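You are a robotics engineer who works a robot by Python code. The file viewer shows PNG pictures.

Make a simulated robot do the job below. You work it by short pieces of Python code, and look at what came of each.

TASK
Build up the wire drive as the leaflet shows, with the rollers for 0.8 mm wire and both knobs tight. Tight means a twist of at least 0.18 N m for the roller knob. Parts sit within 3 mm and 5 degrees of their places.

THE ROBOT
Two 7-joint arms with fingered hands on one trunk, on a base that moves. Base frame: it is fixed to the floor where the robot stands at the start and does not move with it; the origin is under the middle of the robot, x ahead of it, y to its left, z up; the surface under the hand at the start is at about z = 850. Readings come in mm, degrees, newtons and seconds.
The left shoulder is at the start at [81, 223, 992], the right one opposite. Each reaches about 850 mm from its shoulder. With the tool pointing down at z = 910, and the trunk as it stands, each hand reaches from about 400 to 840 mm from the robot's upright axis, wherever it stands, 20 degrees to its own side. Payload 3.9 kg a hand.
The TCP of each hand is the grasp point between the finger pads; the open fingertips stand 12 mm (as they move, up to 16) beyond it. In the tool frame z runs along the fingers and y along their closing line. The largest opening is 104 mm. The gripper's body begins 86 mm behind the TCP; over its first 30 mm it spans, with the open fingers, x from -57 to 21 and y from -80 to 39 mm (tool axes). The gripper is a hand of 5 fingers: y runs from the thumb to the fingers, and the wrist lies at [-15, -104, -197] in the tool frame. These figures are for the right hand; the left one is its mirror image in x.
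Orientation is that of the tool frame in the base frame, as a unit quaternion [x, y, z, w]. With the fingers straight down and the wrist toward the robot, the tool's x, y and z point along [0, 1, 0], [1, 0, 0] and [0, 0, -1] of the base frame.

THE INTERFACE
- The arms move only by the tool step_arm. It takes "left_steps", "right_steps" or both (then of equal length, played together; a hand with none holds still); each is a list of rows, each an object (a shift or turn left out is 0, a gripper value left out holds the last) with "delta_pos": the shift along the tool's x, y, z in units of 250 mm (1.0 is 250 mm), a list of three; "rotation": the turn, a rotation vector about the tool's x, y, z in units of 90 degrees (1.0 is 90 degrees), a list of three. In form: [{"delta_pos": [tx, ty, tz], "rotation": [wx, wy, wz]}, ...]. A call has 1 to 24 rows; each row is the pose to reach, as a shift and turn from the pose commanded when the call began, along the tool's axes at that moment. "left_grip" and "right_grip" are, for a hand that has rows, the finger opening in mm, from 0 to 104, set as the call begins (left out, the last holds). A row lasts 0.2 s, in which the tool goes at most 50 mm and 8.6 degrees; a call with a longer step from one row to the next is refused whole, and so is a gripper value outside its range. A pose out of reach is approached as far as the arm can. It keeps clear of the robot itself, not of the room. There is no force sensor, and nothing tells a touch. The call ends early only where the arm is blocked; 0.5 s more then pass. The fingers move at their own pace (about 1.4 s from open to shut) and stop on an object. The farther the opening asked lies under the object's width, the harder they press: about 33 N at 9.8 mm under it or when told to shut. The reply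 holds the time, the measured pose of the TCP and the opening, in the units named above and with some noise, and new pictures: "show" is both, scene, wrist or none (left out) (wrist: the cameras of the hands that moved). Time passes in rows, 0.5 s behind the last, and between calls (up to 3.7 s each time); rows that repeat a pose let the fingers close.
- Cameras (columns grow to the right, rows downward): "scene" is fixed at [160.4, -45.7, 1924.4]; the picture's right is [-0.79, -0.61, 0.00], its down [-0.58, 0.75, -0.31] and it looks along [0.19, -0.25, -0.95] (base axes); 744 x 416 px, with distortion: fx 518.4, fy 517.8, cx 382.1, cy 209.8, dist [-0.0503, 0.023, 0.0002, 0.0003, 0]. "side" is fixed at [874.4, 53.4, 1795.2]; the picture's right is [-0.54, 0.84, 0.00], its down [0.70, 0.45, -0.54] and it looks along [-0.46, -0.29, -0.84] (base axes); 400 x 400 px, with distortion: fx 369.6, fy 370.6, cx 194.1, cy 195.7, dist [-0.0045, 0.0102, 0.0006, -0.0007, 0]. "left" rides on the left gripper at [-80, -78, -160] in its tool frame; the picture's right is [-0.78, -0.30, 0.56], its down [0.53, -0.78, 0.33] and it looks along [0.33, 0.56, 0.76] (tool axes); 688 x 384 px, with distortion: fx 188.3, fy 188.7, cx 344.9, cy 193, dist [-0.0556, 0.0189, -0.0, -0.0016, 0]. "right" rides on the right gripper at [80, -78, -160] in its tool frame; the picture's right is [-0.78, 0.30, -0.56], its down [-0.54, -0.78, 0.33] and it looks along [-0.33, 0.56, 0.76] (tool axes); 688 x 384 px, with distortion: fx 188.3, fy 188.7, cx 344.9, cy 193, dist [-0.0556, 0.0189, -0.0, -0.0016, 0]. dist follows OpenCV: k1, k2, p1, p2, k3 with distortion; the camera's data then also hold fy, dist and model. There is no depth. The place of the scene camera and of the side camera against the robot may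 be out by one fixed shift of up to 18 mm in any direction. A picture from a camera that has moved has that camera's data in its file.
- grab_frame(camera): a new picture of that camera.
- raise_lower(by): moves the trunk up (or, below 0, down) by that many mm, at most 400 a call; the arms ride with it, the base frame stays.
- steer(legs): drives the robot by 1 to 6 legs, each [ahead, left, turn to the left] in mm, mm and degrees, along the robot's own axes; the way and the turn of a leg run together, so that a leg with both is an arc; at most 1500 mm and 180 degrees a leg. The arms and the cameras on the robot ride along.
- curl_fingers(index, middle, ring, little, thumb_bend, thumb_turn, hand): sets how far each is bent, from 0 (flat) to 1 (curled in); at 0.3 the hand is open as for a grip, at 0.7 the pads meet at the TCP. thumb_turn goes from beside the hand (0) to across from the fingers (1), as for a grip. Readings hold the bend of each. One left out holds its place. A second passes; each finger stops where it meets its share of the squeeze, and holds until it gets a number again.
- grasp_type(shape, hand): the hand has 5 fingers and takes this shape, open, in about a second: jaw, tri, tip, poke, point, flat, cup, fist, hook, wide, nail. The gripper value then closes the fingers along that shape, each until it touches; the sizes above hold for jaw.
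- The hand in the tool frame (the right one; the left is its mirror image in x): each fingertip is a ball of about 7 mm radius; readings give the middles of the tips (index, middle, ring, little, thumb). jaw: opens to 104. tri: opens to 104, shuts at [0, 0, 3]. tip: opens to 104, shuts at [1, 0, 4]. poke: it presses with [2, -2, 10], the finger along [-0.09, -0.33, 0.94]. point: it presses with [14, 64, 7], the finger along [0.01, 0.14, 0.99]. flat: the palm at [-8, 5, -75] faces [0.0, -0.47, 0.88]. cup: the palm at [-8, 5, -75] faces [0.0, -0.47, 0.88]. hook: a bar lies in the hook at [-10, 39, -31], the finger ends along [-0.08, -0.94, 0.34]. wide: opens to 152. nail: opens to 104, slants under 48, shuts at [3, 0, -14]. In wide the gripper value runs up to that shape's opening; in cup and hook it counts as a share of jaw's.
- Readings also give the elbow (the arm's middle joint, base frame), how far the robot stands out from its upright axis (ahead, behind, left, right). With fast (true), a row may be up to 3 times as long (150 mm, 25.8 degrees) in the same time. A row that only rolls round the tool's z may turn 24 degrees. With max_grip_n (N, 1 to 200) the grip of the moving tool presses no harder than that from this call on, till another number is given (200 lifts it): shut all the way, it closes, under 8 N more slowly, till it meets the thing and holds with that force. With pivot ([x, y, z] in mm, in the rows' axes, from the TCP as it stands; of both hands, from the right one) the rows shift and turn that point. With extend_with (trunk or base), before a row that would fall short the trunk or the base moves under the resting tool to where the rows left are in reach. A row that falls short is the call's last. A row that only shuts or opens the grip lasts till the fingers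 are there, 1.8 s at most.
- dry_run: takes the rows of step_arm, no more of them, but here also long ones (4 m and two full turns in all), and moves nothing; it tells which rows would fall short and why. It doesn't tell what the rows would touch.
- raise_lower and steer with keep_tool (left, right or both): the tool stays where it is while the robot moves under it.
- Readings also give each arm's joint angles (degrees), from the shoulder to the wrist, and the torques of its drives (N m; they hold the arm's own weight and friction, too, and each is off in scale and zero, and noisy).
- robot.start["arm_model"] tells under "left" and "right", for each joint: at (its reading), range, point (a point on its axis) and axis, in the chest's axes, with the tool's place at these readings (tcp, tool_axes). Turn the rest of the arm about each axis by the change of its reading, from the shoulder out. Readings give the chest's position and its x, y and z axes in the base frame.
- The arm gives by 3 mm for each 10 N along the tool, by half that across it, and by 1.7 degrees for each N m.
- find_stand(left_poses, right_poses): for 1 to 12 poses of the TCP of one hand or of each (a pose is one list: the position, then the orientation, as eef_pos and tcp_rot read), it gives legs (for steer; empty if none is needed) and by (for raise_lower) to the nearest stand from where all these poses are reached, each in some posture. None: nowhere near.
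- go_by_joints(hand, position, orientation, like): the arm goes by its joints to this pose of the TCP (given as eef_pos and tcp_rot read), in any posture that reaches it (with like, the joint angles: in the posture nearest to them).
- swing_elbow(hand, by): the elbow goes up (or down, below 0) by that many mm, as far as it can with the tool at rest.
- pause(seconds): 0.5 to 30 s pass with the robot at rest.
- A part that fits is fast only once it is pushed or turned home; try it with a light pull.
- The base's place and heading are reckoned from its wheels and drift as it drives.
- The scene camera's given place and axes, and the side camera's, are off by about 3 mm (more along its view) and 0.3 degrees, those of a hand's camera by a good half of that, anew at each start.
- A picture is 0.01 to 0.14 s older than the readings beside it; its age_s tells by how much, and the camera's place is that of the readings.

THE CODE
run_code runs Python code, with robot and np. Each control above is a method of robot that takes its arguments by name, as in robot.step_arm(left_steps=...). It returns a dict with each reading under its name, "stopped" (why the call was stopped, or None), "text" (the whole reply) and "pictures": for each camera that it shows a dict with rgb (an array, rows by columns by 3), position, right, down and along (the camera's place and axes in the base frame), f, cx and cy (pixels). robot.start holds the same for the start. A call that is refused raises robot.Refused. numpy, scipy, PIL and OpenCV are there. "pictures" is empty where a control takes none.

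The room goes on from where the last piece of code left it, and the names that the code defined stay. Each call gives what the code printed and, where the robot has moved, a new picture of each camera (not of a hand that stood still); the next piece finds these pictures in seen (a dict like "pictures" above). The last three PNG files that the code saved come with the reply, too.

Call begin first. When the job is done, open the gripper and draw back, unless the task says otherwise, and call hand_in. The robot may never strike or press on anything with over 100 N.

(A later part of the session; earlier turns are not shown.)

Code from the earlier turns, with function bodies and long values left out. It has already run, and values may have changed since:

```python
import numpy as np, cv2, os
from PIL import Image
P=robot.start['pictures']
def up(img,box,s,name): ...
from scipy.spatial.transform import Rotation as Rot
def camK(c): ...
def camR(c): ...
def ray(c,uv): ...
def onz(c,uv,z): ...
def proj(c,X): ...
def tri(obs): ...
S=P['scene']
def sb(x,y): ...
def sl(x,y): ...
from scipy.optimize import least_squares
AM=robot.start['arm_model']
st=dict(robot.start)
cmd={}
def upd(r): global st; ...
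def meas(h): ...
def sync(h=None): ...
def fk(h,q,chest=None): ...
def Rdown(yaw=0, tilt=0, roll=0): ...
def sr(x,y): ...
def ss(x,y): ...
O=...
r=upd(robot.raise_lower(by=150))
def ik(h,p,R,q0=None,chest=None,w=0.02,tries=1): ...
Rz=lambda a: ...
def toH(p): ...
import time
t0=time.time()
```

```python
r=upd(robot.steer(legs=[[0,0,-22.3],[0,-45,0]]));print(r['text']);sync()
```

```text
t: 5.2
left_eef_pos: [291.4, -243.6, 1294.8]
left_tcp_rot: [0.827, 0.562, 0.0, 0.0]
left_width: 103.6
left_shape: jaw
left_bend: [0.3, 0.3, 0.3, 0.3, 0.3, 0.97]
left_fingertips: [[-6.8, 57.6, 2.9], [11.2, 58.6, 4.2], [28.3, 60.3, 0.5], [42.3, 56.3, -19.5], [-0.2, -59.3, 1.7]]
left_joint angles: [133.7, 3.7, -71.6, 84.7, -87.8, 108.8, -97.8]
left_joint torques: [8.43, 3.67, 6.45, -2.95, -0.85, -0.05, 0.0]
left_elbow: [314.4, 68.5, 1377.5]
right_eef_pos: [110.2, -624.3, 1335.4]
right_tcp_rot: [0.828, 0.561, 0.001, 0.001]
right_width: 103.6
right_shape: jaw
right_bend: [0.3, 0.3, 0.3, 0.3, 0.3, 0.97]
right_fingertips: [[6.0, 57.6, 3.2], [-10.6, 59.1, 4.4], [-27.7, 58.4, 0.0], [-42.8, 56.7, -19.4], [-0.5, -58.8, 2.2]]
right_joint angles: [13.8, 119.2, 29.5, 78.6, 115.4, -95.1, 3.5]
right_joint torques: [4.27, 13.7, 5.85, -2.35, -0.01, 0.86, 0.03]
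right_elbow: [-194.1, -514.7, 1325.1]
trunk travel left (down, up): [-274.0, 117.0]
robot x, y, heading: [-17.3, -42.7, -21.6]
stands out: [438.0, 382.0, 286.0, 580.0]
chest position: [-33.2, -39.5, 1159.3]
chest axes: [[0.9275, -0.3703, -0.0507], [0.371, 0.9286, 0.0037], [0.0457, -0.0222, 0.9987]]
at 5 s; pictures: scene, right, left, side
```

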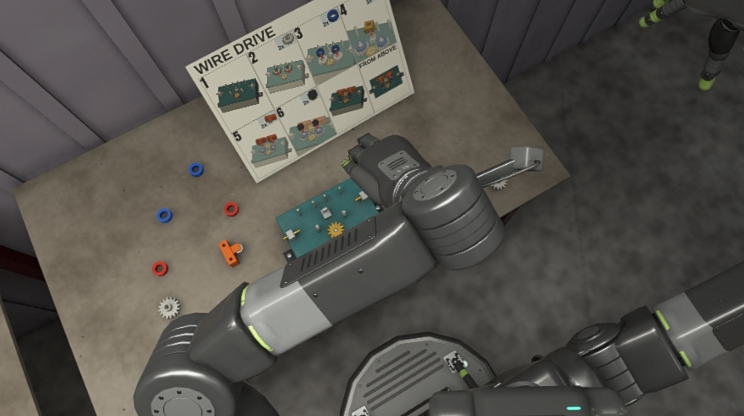

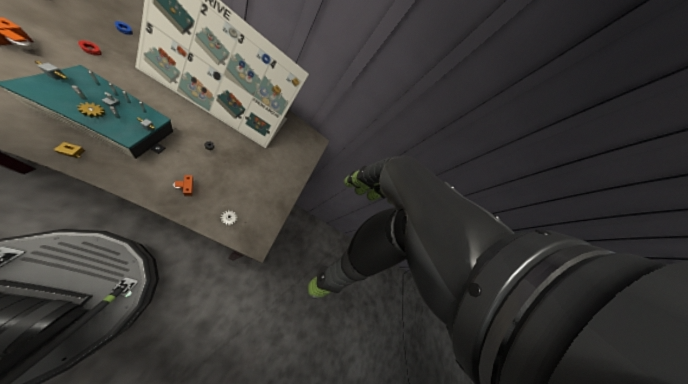

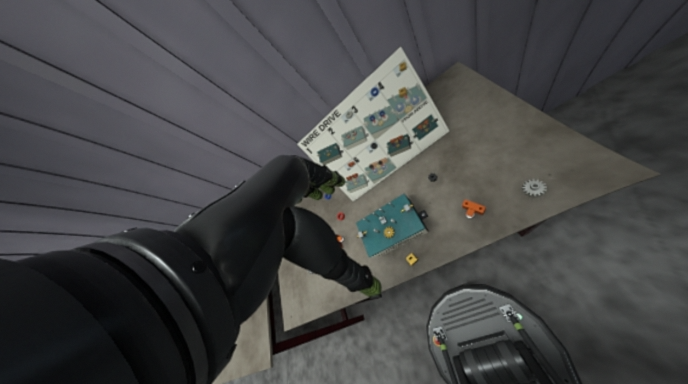

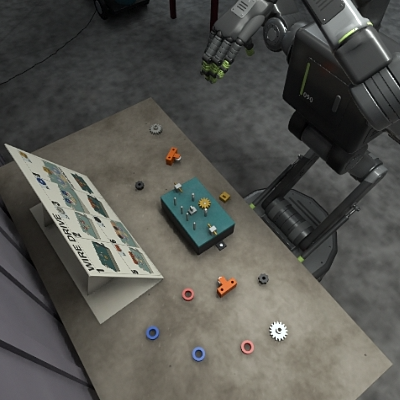

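```python
RW=Rz(22.3);TW=np.array([0,49.,0])
def B2W(p):return RW.apply(p)+TW
def W2B(p):return RW.inv().apply(np.array(p,float)-TW)
def meas(h): return B2W(np.array(st[h+'_eef_pos'],float)),RW*Rot.from_quat(st[h+'_tcp_rot'])
def chestW(): return (B2W(np.array(st['chest position'])),RW.as_matrix()@np.array(st['chest axes']).T)
_fk0=fk
def fk(h,q,chest=None): return _fk0(h,q,chestW() if chest is None else chest)
def camW(c):
    c=dict(c);c['position']=B2W(np.array(c['position'],float))
    for k in('right','down','along'):c[k]=RW.apply(np.array(c[k],float))
    return c
sync()
def ypr(R):
    M=R*Rdown().inv();a=M.as_euler('ZXY',degrees=True);return np.array([a[0],-a[2],a[1]])
def rep(h):
    p,R=meas(h);c,Rc=cmd[h]
    print(h,'t',st['t'],'pos',p,'ytr',ypr(R),'err',p-c,np.degrees((R*Rc.inv()).as_rotvec()),'w',st[h+'_width'],'q',np.round(st[h+'_joint angles']),'stop',st['stopped'])
def mkrow(c,p,R):
    return {'delta_pos':(c[1].inv().apply(p-c[0])/250).tolist(),'rotation':((c[1].inv()*R).as_rotvec()/(np.pi/2)).tolist()}
def play(h,poses,grip=None,verbose=True,**kw):
    r=None
    for i in range(0,len(poses),24):
        ch=poses[i:i+24]
        a={h+'_steps':[mkrow(cmd[h],p,R) for p,R in ch]}
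        if grip is not None and i==0:a[h+'_grip']=float(grip)
        r=upd(robot.step_arm(**a,**kw))
        if r['stopped']:
            print('STOPPED',r['stopped']);print(r['text'].split('\n')[0:3]);sync(h);break
        cmd[h]=(np.array(ch[-1][0],float),ch[-1][1])
    if verbose:rep(h)
    return r
def interp(a,b,step=40,astep=7.5):
    d=b[0]-a[0];rv=(b[1]*a[1].inv()).as_rotvec()
    n=int(max(1,np.ceil(np.linalg.norm(d)/step),np.ceil(np.degrees(np.linalg.norm(rv))/astep)))
    return [(a[0]+d*i/n,Rot.from_rotvec(rv*i/n)*a[1]) for i in range(1,n+1)]
def move(h,p=None,R=None,grip=None,step=40,astep=7.5,hold=0,d=None,**kw):
    p=cmd[h][0] if p is None else np.array(p,float);R=cmd[h][1] if R is None else R
    if d is not None:p=p+np.array(d,float)
    ps=interp(cmd[h],(p,R),step,astep);ps+=[ps[-1]]*hold
    return play(h,ps,grip,**kw)
def dry(h,poses):
    r=robot.dry_run(**{h+'_steps':[mkrow(cmd[h],np.array(p,float),R) for p,R in poses]});print(r['text'][:600]);return r
def grab(n):
    r=robot.grab_frame(camera=n);c=camW(r['pictures'][n])
    if 'left_eef_pos' in r: upd(r)
    if n in('left','right'): c['tcp']=meas(n);c['cmd']=cmd[n];c['hand']=n
    return c
def gj(h,p,R,like=None):
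    a=dict(hand=h,position=W2B(p).tolist(),orientation=(RW.inv()*R).as_quat().tolist())
    if like is not None:a['like']=[float(x) for x in like]
    r=upd(robot.go_by_joints(**a))
    if r['stopped']: print(r['text']);sync(h)
    else: cmd[h]=(np.array(p,float),R)
    rep(h);return r
rep('left');rep('right')
dry('left',[((420,200,1200),Rdown(0))])
move('left',(420,200,1200),Rdown(0))
r=robot.grab_frame(camera='left');print(r.keys(),r['text'])
```

```text
left t 5.2 pos [ 362.   -65.8 1294.8] ytr [ 0.7 -0.   0. ] err [0. 0. 0.] [0. 0. 0.] w 103.6 q [134.   4. -72.  85. -88. 109. -98.] stop None
right t 5.2 pos [ 338.9 -486.8 1335.4] ytr [0.5 0.2 0. ] err [0. 0. 0.] [0. 0. 0.] w 103.6 q [ 14. 119.  30.  79. 115. -95.   4.] stop None
every row is in reach
left fingertips at the last pose, as now bent (base frame): [[498.0, -47.0, 1197.0], [506.0, -32.0, 1196.0], [513.0, -17.0, 1200.0], [516.0, -1.0, 1219.0], [392.0, 3.0, 1198.0]]
left t 7.7 pos [ 419.4  199.6 1201.7] ytr [ 0.1  0.1 -0.2] err [-0.6 -0.4  1.7] [-0.2 -0.1  0.1] w 103.6 q [ 128.   51.  -85.  114.  -89.   94. -118.] stop None
dict_keys(['stopped', 'text', 'taken', 'pictures']) taken
at 8 s; pictures: scene, left, side
```

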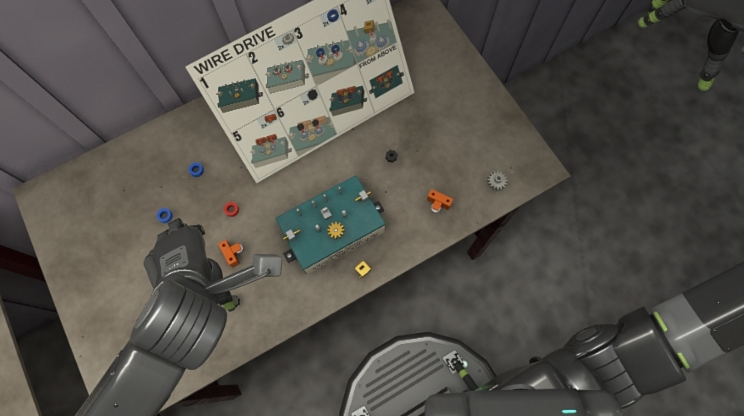

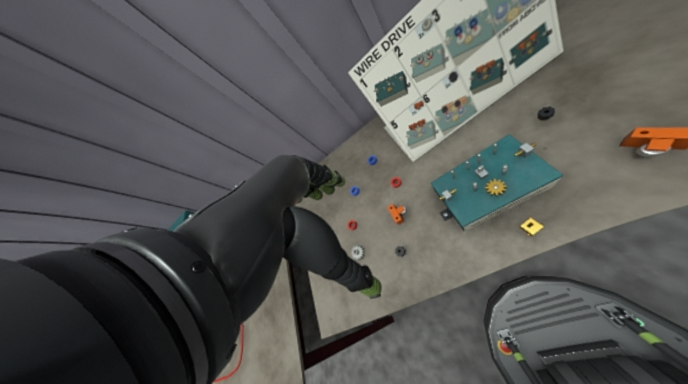

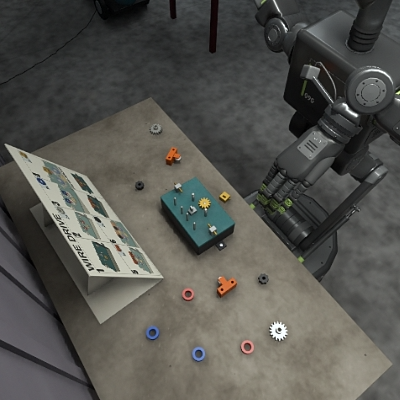

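```python
qg,e,m=ik('right',np.array([400,-330,1230]),Rdown(0),np.array([128,51,85,114,89,-94,118.]));print(qg,e,m)
q0=np.array(st['right_joint angles'])
for s in np.linspace(0,1,9):
    p,R,pts=fk('right',q0+(qg-q0)*s);print(p,ypr(R),pts[3])
gj('right',(400,-330,1230),Rdown(0),like=qg)
```

```text
[129.9  70.2 -80.3 108.4  92.9 -99.4  38.8] 0.03884404793347739 15.629109685591828
[ 337.6 -481.6 1339.4] [ 0.5  0.2 -0. ] [  14.3 -497.8 1326.2]
[ 313.1 -516.1 1303.1] [-6.2 -0.   5.9] [ -10.3 -515.9 1286.5]
[ 306.9 -528.  1261.7] [-9.8 -1.4 11.6] [ -16.5 -529.7 1244.7]
[ 317.7 -518.5 1225.5] [-10.7  -3.1  16. ] [  -5.4 -538.8 1207.8]
[ 339.3 -491.1 1201.6] [-9.3 -4.3 18.2] [  19.4 -543.1 1182.2]
[ 363.7 -451.5 1192.8] [-6.4 -4.7 17.8] [  52.2 -542.8 1172.1]
[ 384.1 -406.8 1197.3] [-3.1 -4.1 14.4] [  86.2 -537.9 1179.3]
[ 396.4 -364.1 1211.1] [-0.6 -2.6  8.3] [ 114.2 -528.9 1202.9]
[ 400. -330. 1230.] [0. 0. 0.] [ 130.3 -516.4 1239.7]
Traceback (most recent call last):
  File "code9", line 6, in <module>
    gj('right',(400,-330,1230),Rdown(0),like=qg)
    ~~^^^^^^^^^^^^^^^^^^^^^^^^^^^^^^^^^^^^^^^^^^
  File "code8", line 52, in gj
    r=upd(robot.go_by_joints(**a))
          ~~~~~~~~~~~~~~~~~~^^^^^
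Refused: it found no way there; nothing moved
at 8 s; pictures: scene, side
```

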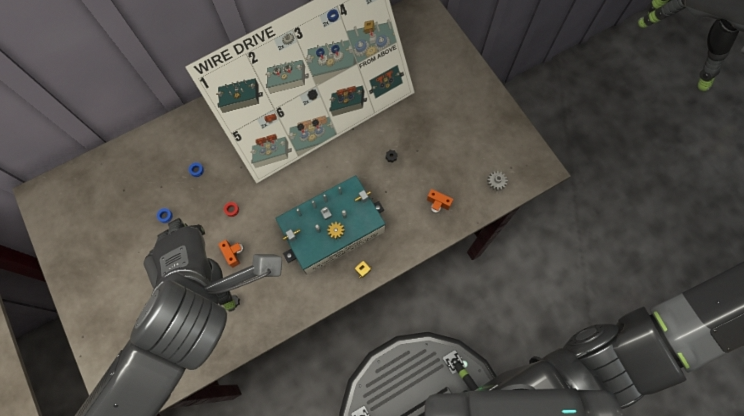

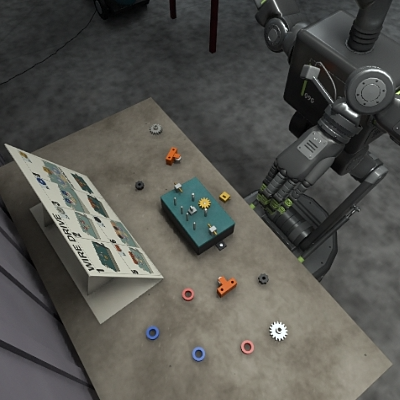

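```python
dry('right',[((400,-330,1230),Rdown(0))])
dry('right',[((400,-330,1230),Rdown(0)),((450,-200,1050),Rdown(0)),((480,0,950),Rdown(0))])
for p in [(400,-330,1230),(420,-330,1100),(450,-200,1050),(480,0,950)]:
    print(ik('right',np.array(p),Rdown(0),np.array([128,51,-85,114,89,-94,38.])))
```

```text
every row is in reach
right fingertips at the last pose, as now bent (base frame): [[283.0, -516.0, 1229.0], [277.0, -533.0, 1228.0], [271.0, -548.0, 1232.0], [263.0, -561.0, 1251.0], [172.0, -478.0, 1230.0]]
right hand would fall short: row 3 (row 3: joint 1, 2 at its end (1 is at the shoulder); short by 87.0 mm and 0.0 degrees; another posture of the arm reaches the last pose; with extend_with the robot looks for a place from which the rows are in reach)
right fingertips at the last pose, as now bent (base frame): [[482.0, -241.0, 949.0], [476.0, -257.0, 948.0], [470.0, -273.0, 952.0], [462.0, -286.0, 971.0], [371.0, -202.0, 950.0]]
(array([129.9,  70.2, -80.3, 108.4,  92.9, -99.4,  38.8]), np.float64(0.03884796386439739), np.float64(15.628032018778555))
(array([103.9,  78.9, -73.9, 121. ,  80.8, -84.7,  42.3]), np.float64(0.024746535179944216), np.float64(23.016458738555855))
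(array([107.1,  58.5, -88.5, 124.1,  69.9, -82.1,  67.3]), np.float64(0.029482139792796774), np.float64(19.907661389314285))
(array([ 98.7,  21.2, -98.6, 108. ,  55.9, -81.7,  92.1]), np.float64(0.020649342942321278), np.float64(33.28175869193744))
at 8 s; pictures: scene, side
```

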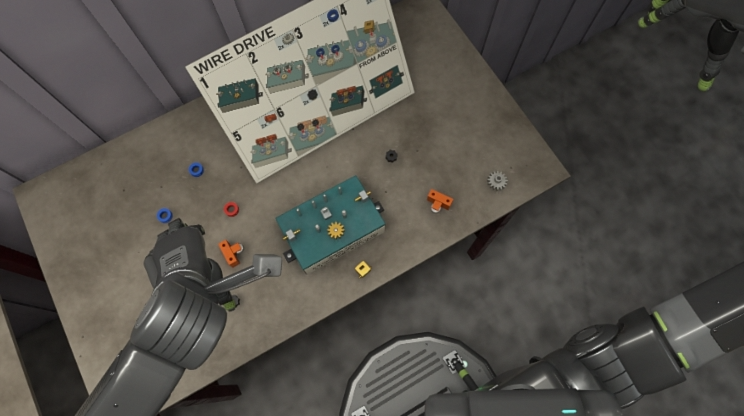

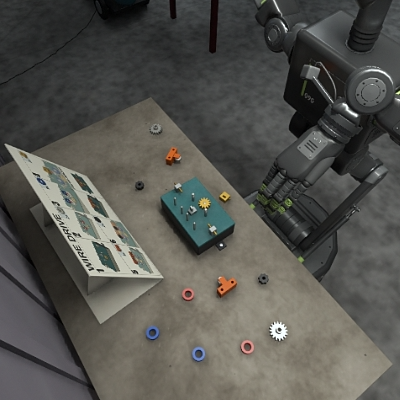

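```python
qg=np.array([103.9,78.9,-73.9,121.,80.8,-84.7,42.3])
q0=np.array(st['right_joint angles'])
for s in np.linspace(0,1,7):
    p,R,pts=fk('right',q0+(qg-q0)*s);print(p,ypr(R),pts[3])
gj('right',(420,-330,1100),Rdown(0),like=qg)
```

```text
[ 337.6 -481.6 1339.4] [ 0.5  0.2 -0. ] [  14.3 -497.8 1326.2]
[ 323.6 -519.8 1280.2] [-8.5 -1.5  3.7] [  -9.3 -517.6 1282.6]
[ 329.1 -526.  1216.9] [-13.1  -3.7   6.9] [ -12.3 -532.1 1237.2]
[ 351.2 -501.6 1162.7] [-13.7  -5.3   8.6] [   3.8 -540.8 1198.6]
[ 380.4 -453.3 1125.6] [-10.8  -5.2   8.2] [  34.2 -543.6 1173.7]
[ 405.8 -392.  1106.3] [-5.8 -3.3  5.3] [  71.8 -540.8 1167.1]
[ 419.9 -330.3 1099.4] [-0.  -0.1 -0.1] [ 108.4 -532.9 1180.2]
right t 11.4 pos [ 418.9 -330.4 1096.5] ytr [ 0.  -0.3  0. ] err [-1.1 -0.4 -3.5] [0.  0.3 0. ] w 103.6 q [ 94.  78. -63. 121.  80. -87.  42.] stop None
at 11 s; pictures: scene, right, side
```

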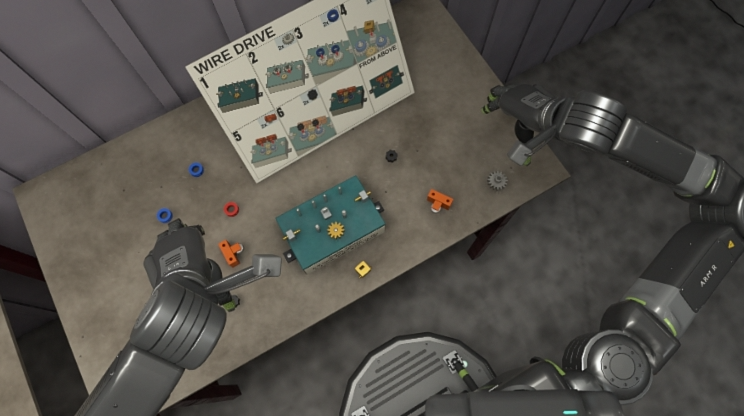

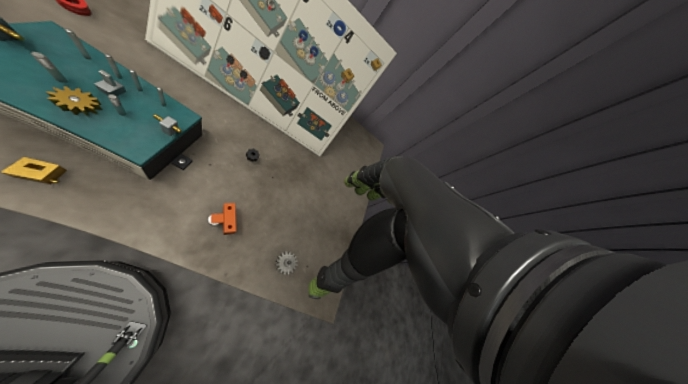

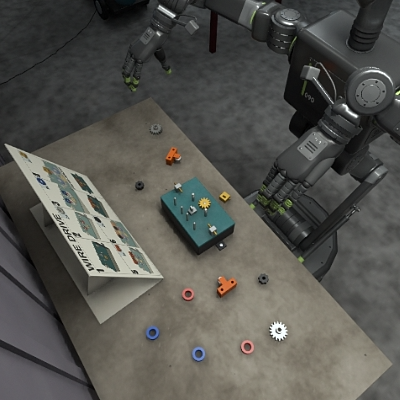

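```python
def rect(c,o,ex,ey,w,hh,s,interp=cv2.INTER_CUBIC):
    # plane picture: o is the top left corner, ex right, ey down, w x hh mm, s px per mm
    X,Y=np.meshgrid((np.arange(int(w*s))+.5)/s,(np.arange(int(hh*s))+.5)/s)
    Pw=np.array(o,float)+X[...,None]*np.array(ex,float)+Y[...,None]*np.array(ey,float)
    uv=proj(c,Pw).astype(np.float32)
    return cv2.remap(c['rgb'],uv[...,0],uv[...,1],interp)
def save(img,n): Image.fromarray(np.ascontiguousarray(img)).save(n)
tg=((450,-90,1020),Rdown(10,58))
dry('right',[tg])
move('right',*tg,grip=10)
c=grab('right');print(c['position'])
save(rect(c,(428,120,935),(0,-1,0),(0,0,-1),240,100,6),'a.png')
```

```text
right hand would fall short: row 1 (row 1: joint 4 at its end (1 is at the shoulder); short by 140.0 mm and 32.0 degrees; another posture of the arm reaches the last pose; with extend_with the robot looks for a place from which the rows are in reach)
right fingertips at the last pose, as now bent (base frame): [[397.0, -301.0, 1068.0], [395.0, -317.0, 1068.0], [388.0, -333.0, 1070.0], [368.0, -344.0, 1078.0], [335.0, -293.0, 969.0]]
right t 13.4 pos [ 434.3 -224.8 1063.7] ytr [ 4.4 25.5  1.3] err [ -15.7 -134.8   43.7] [-2.8 32.4 -5.1] w 11.2 q [ 81.  75. -67. 144.  41. -72.  70.] stop None
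[ 288.  -158.3 1176.4]
at 13 s; pictures: scene, right, side, a.png
```

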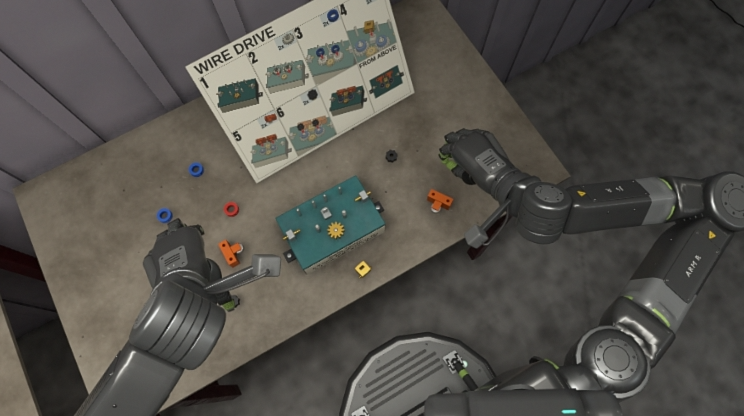

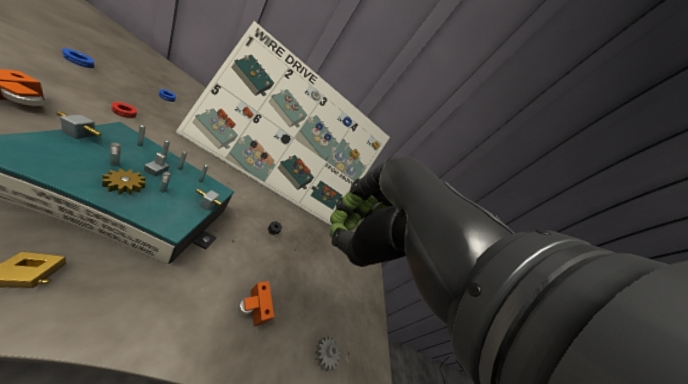

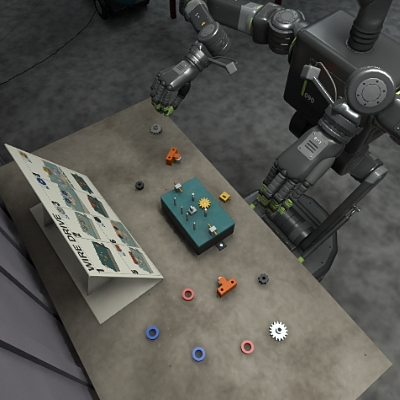

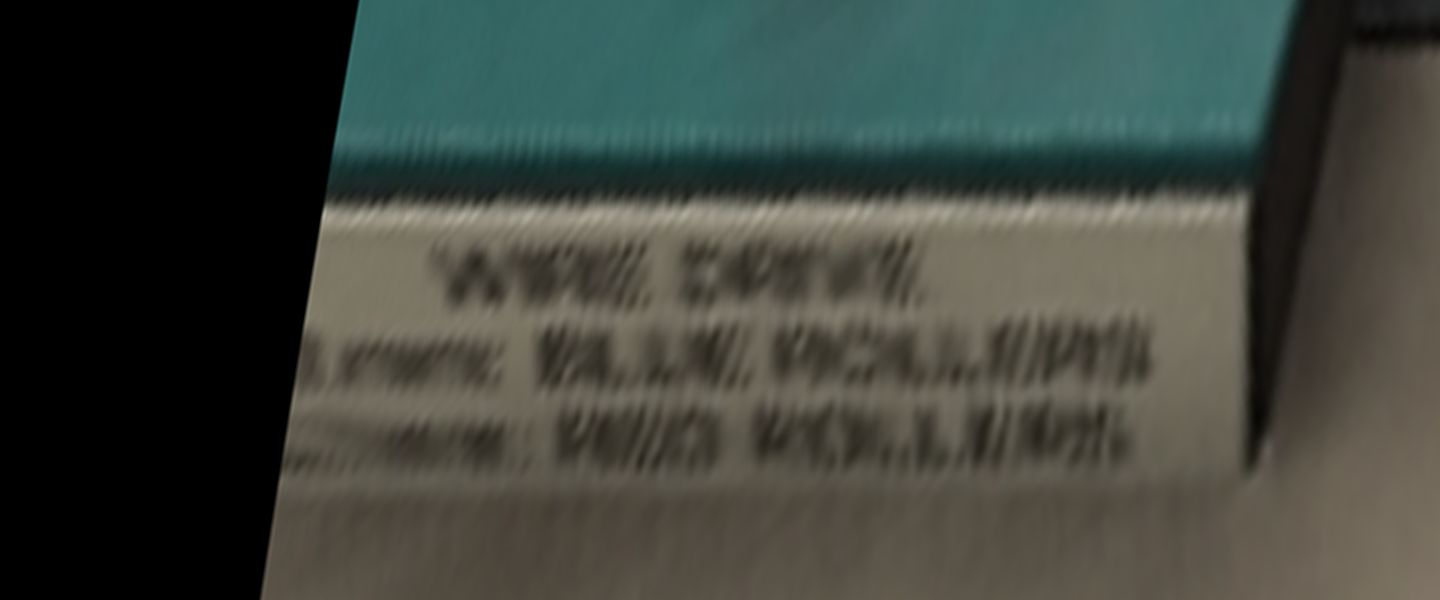

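```python
sync('right')
class Short(Exception):pass
def check(h,poses):
    r=robot.dry_run(**{h+'_steps':[mkrow(cmd[h],np.array(p,float),R) for p,R in poses]})
    ok='every row is in reach' in r['text']
    return ok,r['text'].split('\n')[0]
def play(h,poses,grip=None,verbose=True,**kw):
    r=None
    for i in range(0,len(poses),24):
        ch=poses[i:i+24]
        a={h+'_steps':[mkrow(cmd[h],p,R) for p,R in ch]}
        if grip is not None and i==0:a[h+'_grip']=float(grip)
        r=upd(robot.step_arm(**a,**kw))
        cmd[h]=(np.array(ch[-1][0],float),ch[-1][1])
        extra=[l for l in r['text'].split('\n') if not any(l.startswith(k) for k in('t:','left_','right_','trunk travel','robot x','stands out','chest '))]
        if extra:print('NOTE',extra)
        if r['stopped'] or any('short' in l for l in extra):
            rep(h);sync(h);raise Short(str(r['stopped'])+str(extra))
    if verbose:rep(h)
    return r
def move(h,p=None,R=None,grip=None,step=40,astep=7.5,hold=0,d=None,chk=True,**kw):
    p=cmd[h][0] if p is None else np.array(p,float);R=cmd[h][1] if R is None else R
    if d is not None:p=p+np.array(d,float)
    ps=interp(cmd[h],(p,R),step,astep)
    if chk and (np.linalg.norm(p-cmd[h][0])>12 or (R*cmd[h][1].inv()).magnitude()>.1):
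        ok,t=check(h,[(p,R)])
        if not ok: raise Short('dry: '+t)
    ps+=[ps[-1]]*hold
    return play(h,ps,grip,**kw)
print(st['text'][:300])
def campos(h,p,R): return np.array(p)+R.apply([80 if h=='right' else -80,-78,-160])
for p,R in [((440,40,1010),Rdown(30,45)),((440,0,1010),Rdown(20,40)),((460,0,1020),Rdown(15,50)),((470,0,1020),Rdown(10,55)),((400,0,1000),Rdown(30,30))]:
    print(p,campos('right',p,R),ik('right',np.array(p),R),check('right',[((450,-100,1060),Rdown(10,20)),(p,R)]))
```

```text
t: 13.4
left_eef_pos: [446.1, -18.8, 1203.1]
left_tcp_rot: [0.83, 0.557, -0.001, 0.002]
left_width: 103.6
left_shape: jaw
left_bend: [0.3, 0.3, 0.3, 0.3, 0.3, 0.97]
left_fingertips: [[-6.8, 57.6, 2.9], [11.2, 58.6, 4.2], [28.3, 60.3, 0.5], [42.3, 56.3, -19.5], [-0.2, -59.3, 1.7]]
left_joint angles: 
(440, 40, 1010) [ 254.3   25.1 1068. ] (array([ 39.2,  24.6, -55.8, 133.7,  -7.1, -65.3,  47.9]), np.float64(0.046551731002989295), np.float64(10.255014852655535)) (True, 'every row is in reach')
(440, 0, 1010) [ 259.8   19.6 1082.4] (array([ 37.9,  22.5, -52.2, 137.3,  -8.2, -79.9,  46.2]), np.float64(0.05907534619633659), np.float64(6.7340333469208815)) (True, 'every row is in reach')
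(460, 0, 1020) [ 272.5   32.6 1063.1] (array([ 34.1,  21.1, -54.4, 133.9, -24.7, -72.8,  50.6]), np.float64(0.05940039411274631), np.float64(10.08635992820058)) (True, 'every row is in reach')
(470, 0, 1020) [ 283.    48.3 1047.9] (array([ 43.4,  24.3, -67.3, 130.4, -34.5, -79. ,  65.1]), np.float64(0.10521281853692543), np.float64(13.604518293399053)) (True, 'every row is in reach')
(400, 0, 1000) [ 232.2   -4.5 1099.6] (array([ 66.7,  37.9, -74.4, 141.6,  14.2, -77.9,  67.8]), np.float64(0.07932463976703384), np.float64(2.4071739279166877)) (True, 'every row is in reach')
at 13 s; pictures: scene, side
```

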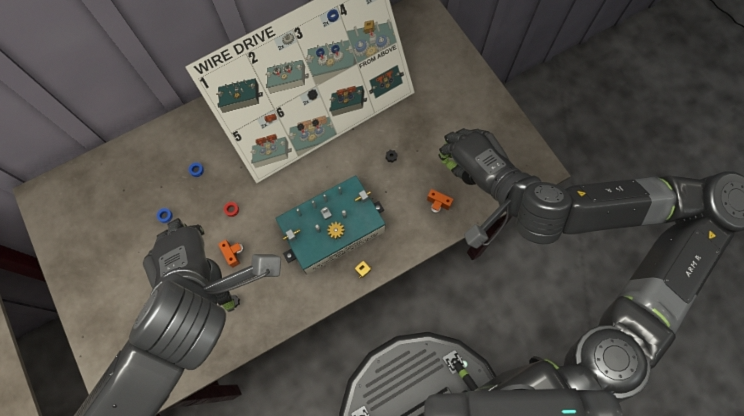

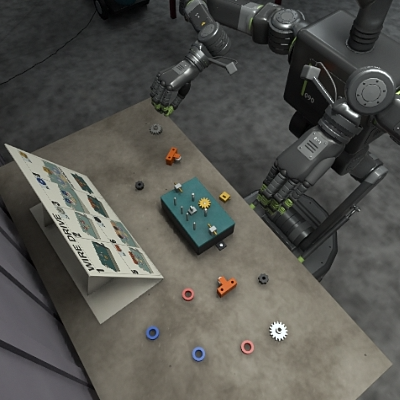

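```python
move('right',(450,-100,1060),Rdown(10,20))
move('right',(470,0,1020),Rdown(12,52))
c=grab('right');print(c['position'])
save(rect(c,(428,120,935),(0,-1,0),(0,0,-1),240,100,6),'a.png')
```

```text
NOTE ["right joints allow a turn about the tool's z of: [90.0, -240.0]"]
right t 15.2 pos [ 447.9  -97.4 1062.1] ytr [10.  19.9  0.1] err [-2.1  2.6  2.1] [0.1 0.1 0. ] w 10.3 q [ 87.  45. -72. 136.  42. -90.  74.] stop None
NOTE ["right joints allow a turn about the tool's z of: [80.0, -120.0]"]
right t 16.8 pos [ 468.1    1.1 1021.3] ytr [12.3 52.1  0.1] err [-1.9  1.1  1.3] [ 0.1 -0.1  0.3] w 10.3 q [ 74.  29. -94. 132. -20. -91.  89.] stop None
[ 280.5   43.5 1057.7]
at 17 s; pictures: scene, right, side, a.png
```

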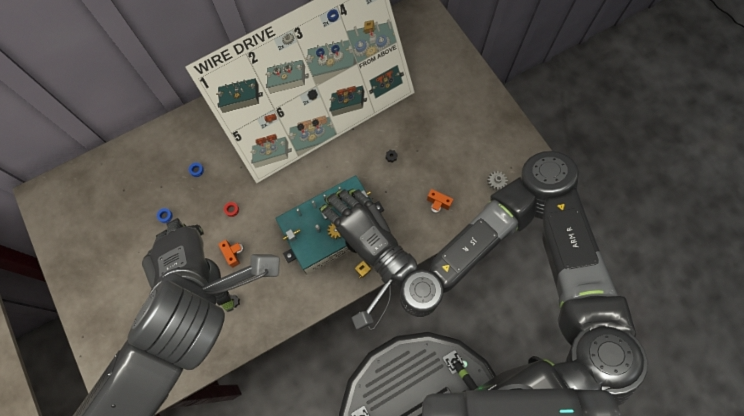

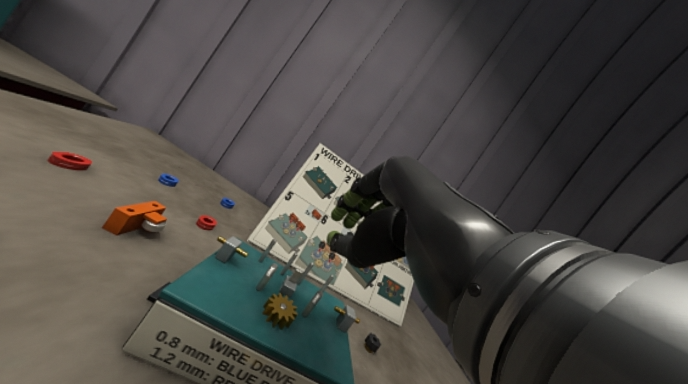

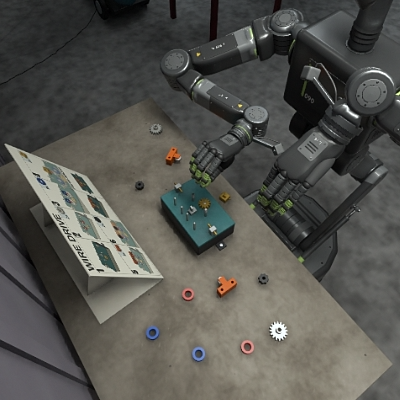

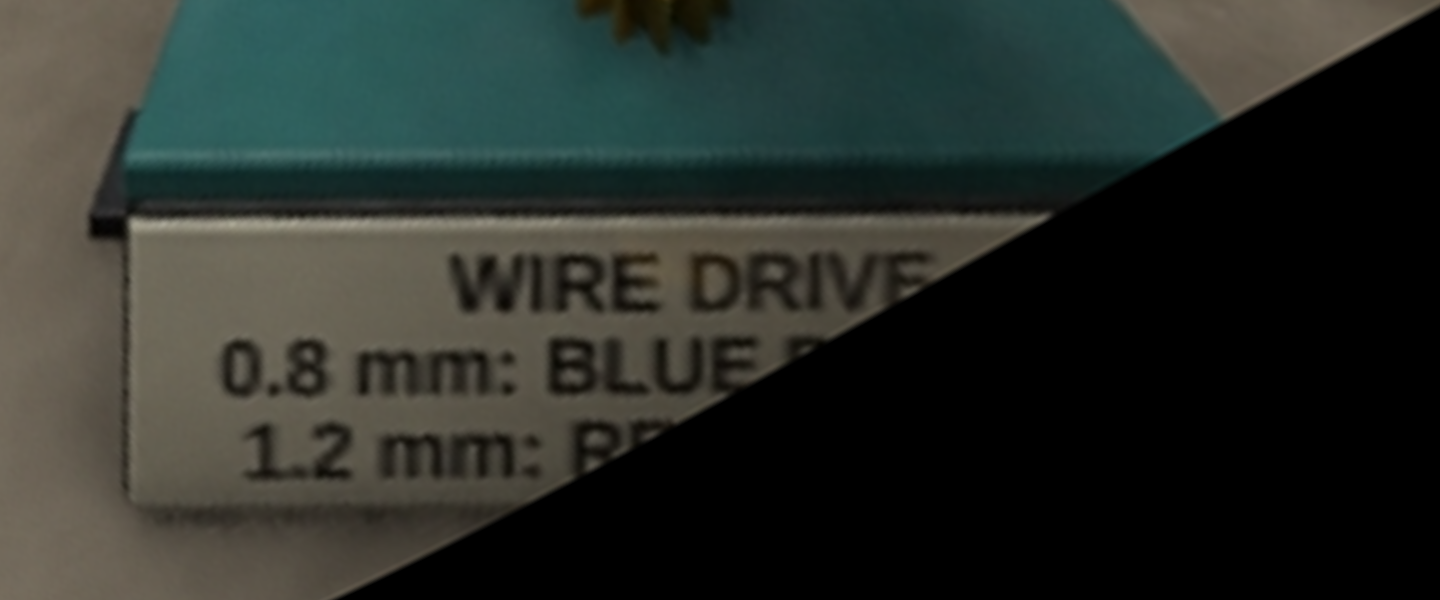

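```python
views=[c]
PW={k:camW(v) for k,v in P.items()}
TL,e=tri([(PW['right'],(302,11.5)),(PW['left'],(364.3,13)),(c,(321,143))]);print(TL,e)
BL,e=tri([(PW['right'],sr(838,428)),(PW['left'],sl(296,549))]);print(BL,e)
BR,e=tri([(PW['right'],(326,219)),(c,(401,326))]);print(BR,e)
up(c['rgb'],(190,200,400,384),6,'a.png')
up(c['rgb'],(30,130,250,250),6,'b.png')
```

```text
[ 817.   107.  1116.4] [np.float64(1.0), np.float64(0.72), np.float64(1.07)]
[661.5  94.2 863.2] [np.float64(0.28), np.float64(0.28)]
[ 688.5 -319.6  853.3] [np.float64(0.64), np.float64(0.94)]
at 17 s; pictures: a.png, b.png
```

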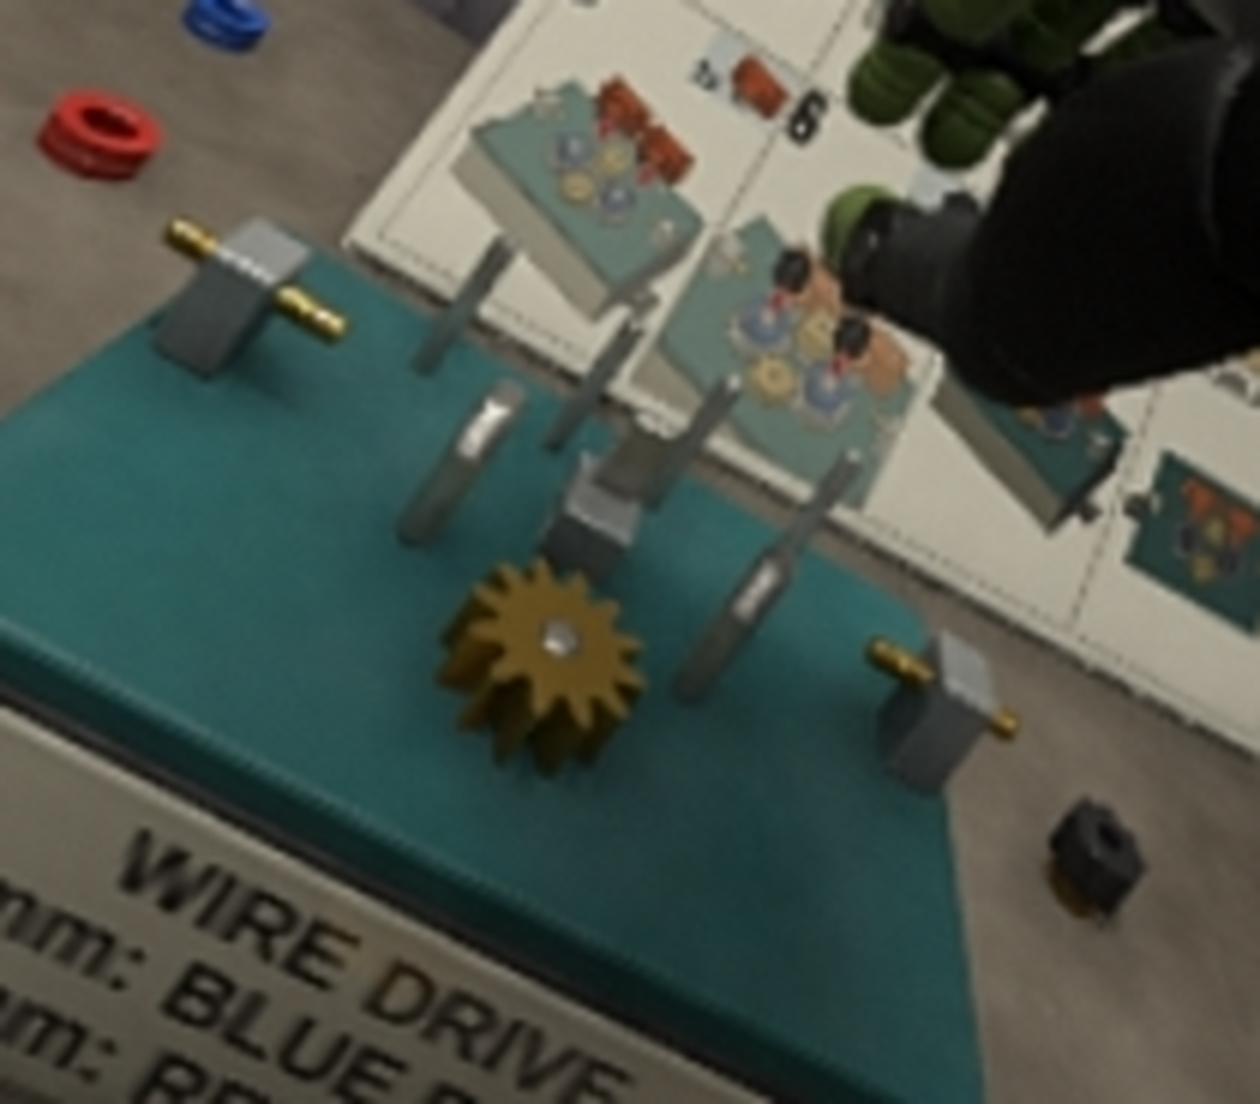

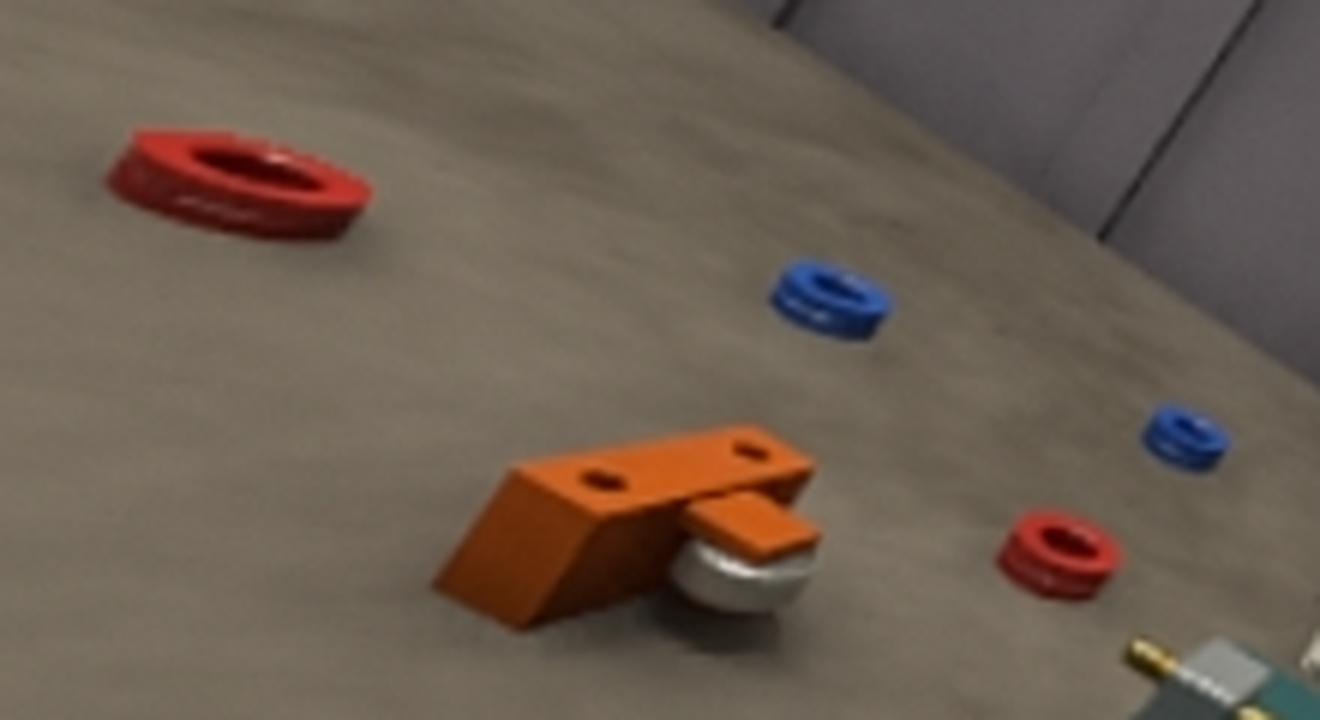

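```python
_play=play
def play(h,poses,grip=None,verbose=True,**kw):
    r=None
    for i in range(0,len(poses),24):
        ch=poses[i:i+24]
        a={h+'_steps':[mkrow(cmd[h],p,R) for p,R in ch]}
        if grip is not None and i==0:a[h+'_grip']=float(grip)
        r=upd(robot.step_arm(**a,**kw))
        cmd[h]=(np.array(ch[-1][0],float),ch[-1][1])
        extra=[l for l in r['text'].split('\n') if not any(l.startswith(k) for k in('t:','left_','right_','trunk travel','robot x','stands out','chest ','right joints allow','left joints allow'))]
        if extra:print('NOTE',extra)
        far=np.linalg.norm(meas(h)[0]-cmd[h][0])>15
        if r['stopped'] or any('short' in l for l in extra) or far:
            rep(h);sync(h);raise Short(str(r['stopped'])+str(extra))
    if verbose:rep(h)
    return r
BL=np.array([661.5,94.2,860]);BR=np.array([688.5,-319.6,860]);TL=np.array([817,105,1116.])
ex=(BR-BL)/np.linalg.norm(BR-BL);eu=(TL-BL);eu-=ex*(eu@ex);Hh=np.linalg.norm(eu);eu/=Hh;nn=np.cross(eu,ex);print(nn,Hh)
Rl=Rdown(3,55)
move('right',(520,-60,1090),Rl)
LV=[]
for s,t in [(170,240),(380,240),(380,130),(170,130)]:
    p=BL+ex*s+eu*t-nn*65
    move('right',p,Rl)
    LV.append(grab('right'))
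for i,cc in enumerate(LV[:3]):
    save(rect(cc,BL+eu*Hh,ex,-eu,420,300,3.6),'abc'[i]+'.png')
```

```text
[ 0.9  0.1 -0.5] 299.7206438758864
right t 17.8 pos [ 519.1  -58.4 1092.1] ytr [ 3.3 54.7 -0.1] err [-0.9  1.6  2.1] [-0.1  0.3  0.3] w 10.3 q [ 81.  36. -86. 130. -11. -91.  86.] stop None
right t 19.6 pos [ 740.6  -70.4 1099.1] ytr [ 3.3 54.7 -0.1] err [-1.1  0.5  0.3] [-0.1  0.3  0.3] w 10.3 q [ 85.  25. -84.  80.  -8. -52.  89.] stop None
right t 21.9 pos [ 756.4 -279.1 1098.4] ytr [ 3.2 54.8 -0. ] err [ 1.   1.4 -0.4] [-0.   0.2  0.2] w 10.3 q [ 83.  47. -80.  78.  -8. -27.  91.] stop None
right t 23.1 pos [ 698.9 -283.7 1007. ] ytr [ 3.2 54.8 -0. ] err [0.6 0.5 2.2] [-0.   0.2  0.2] w 10.3 q [ 68.  54. -75.  90. -28. -33. 104.] stop None
right t 25.3 pos [ 683.8  -72.5 1007.5] ytr [ 3.2 54.8 -0. ] err [-0.8  2.2  2.7] [-0.   0.2  0.2] w 10.3 q [ 70.  29. -80.  92. -22. -59.  92.] stop None
at 25 s; pictures: scene, right, side, a.png, b.png, c.png
```

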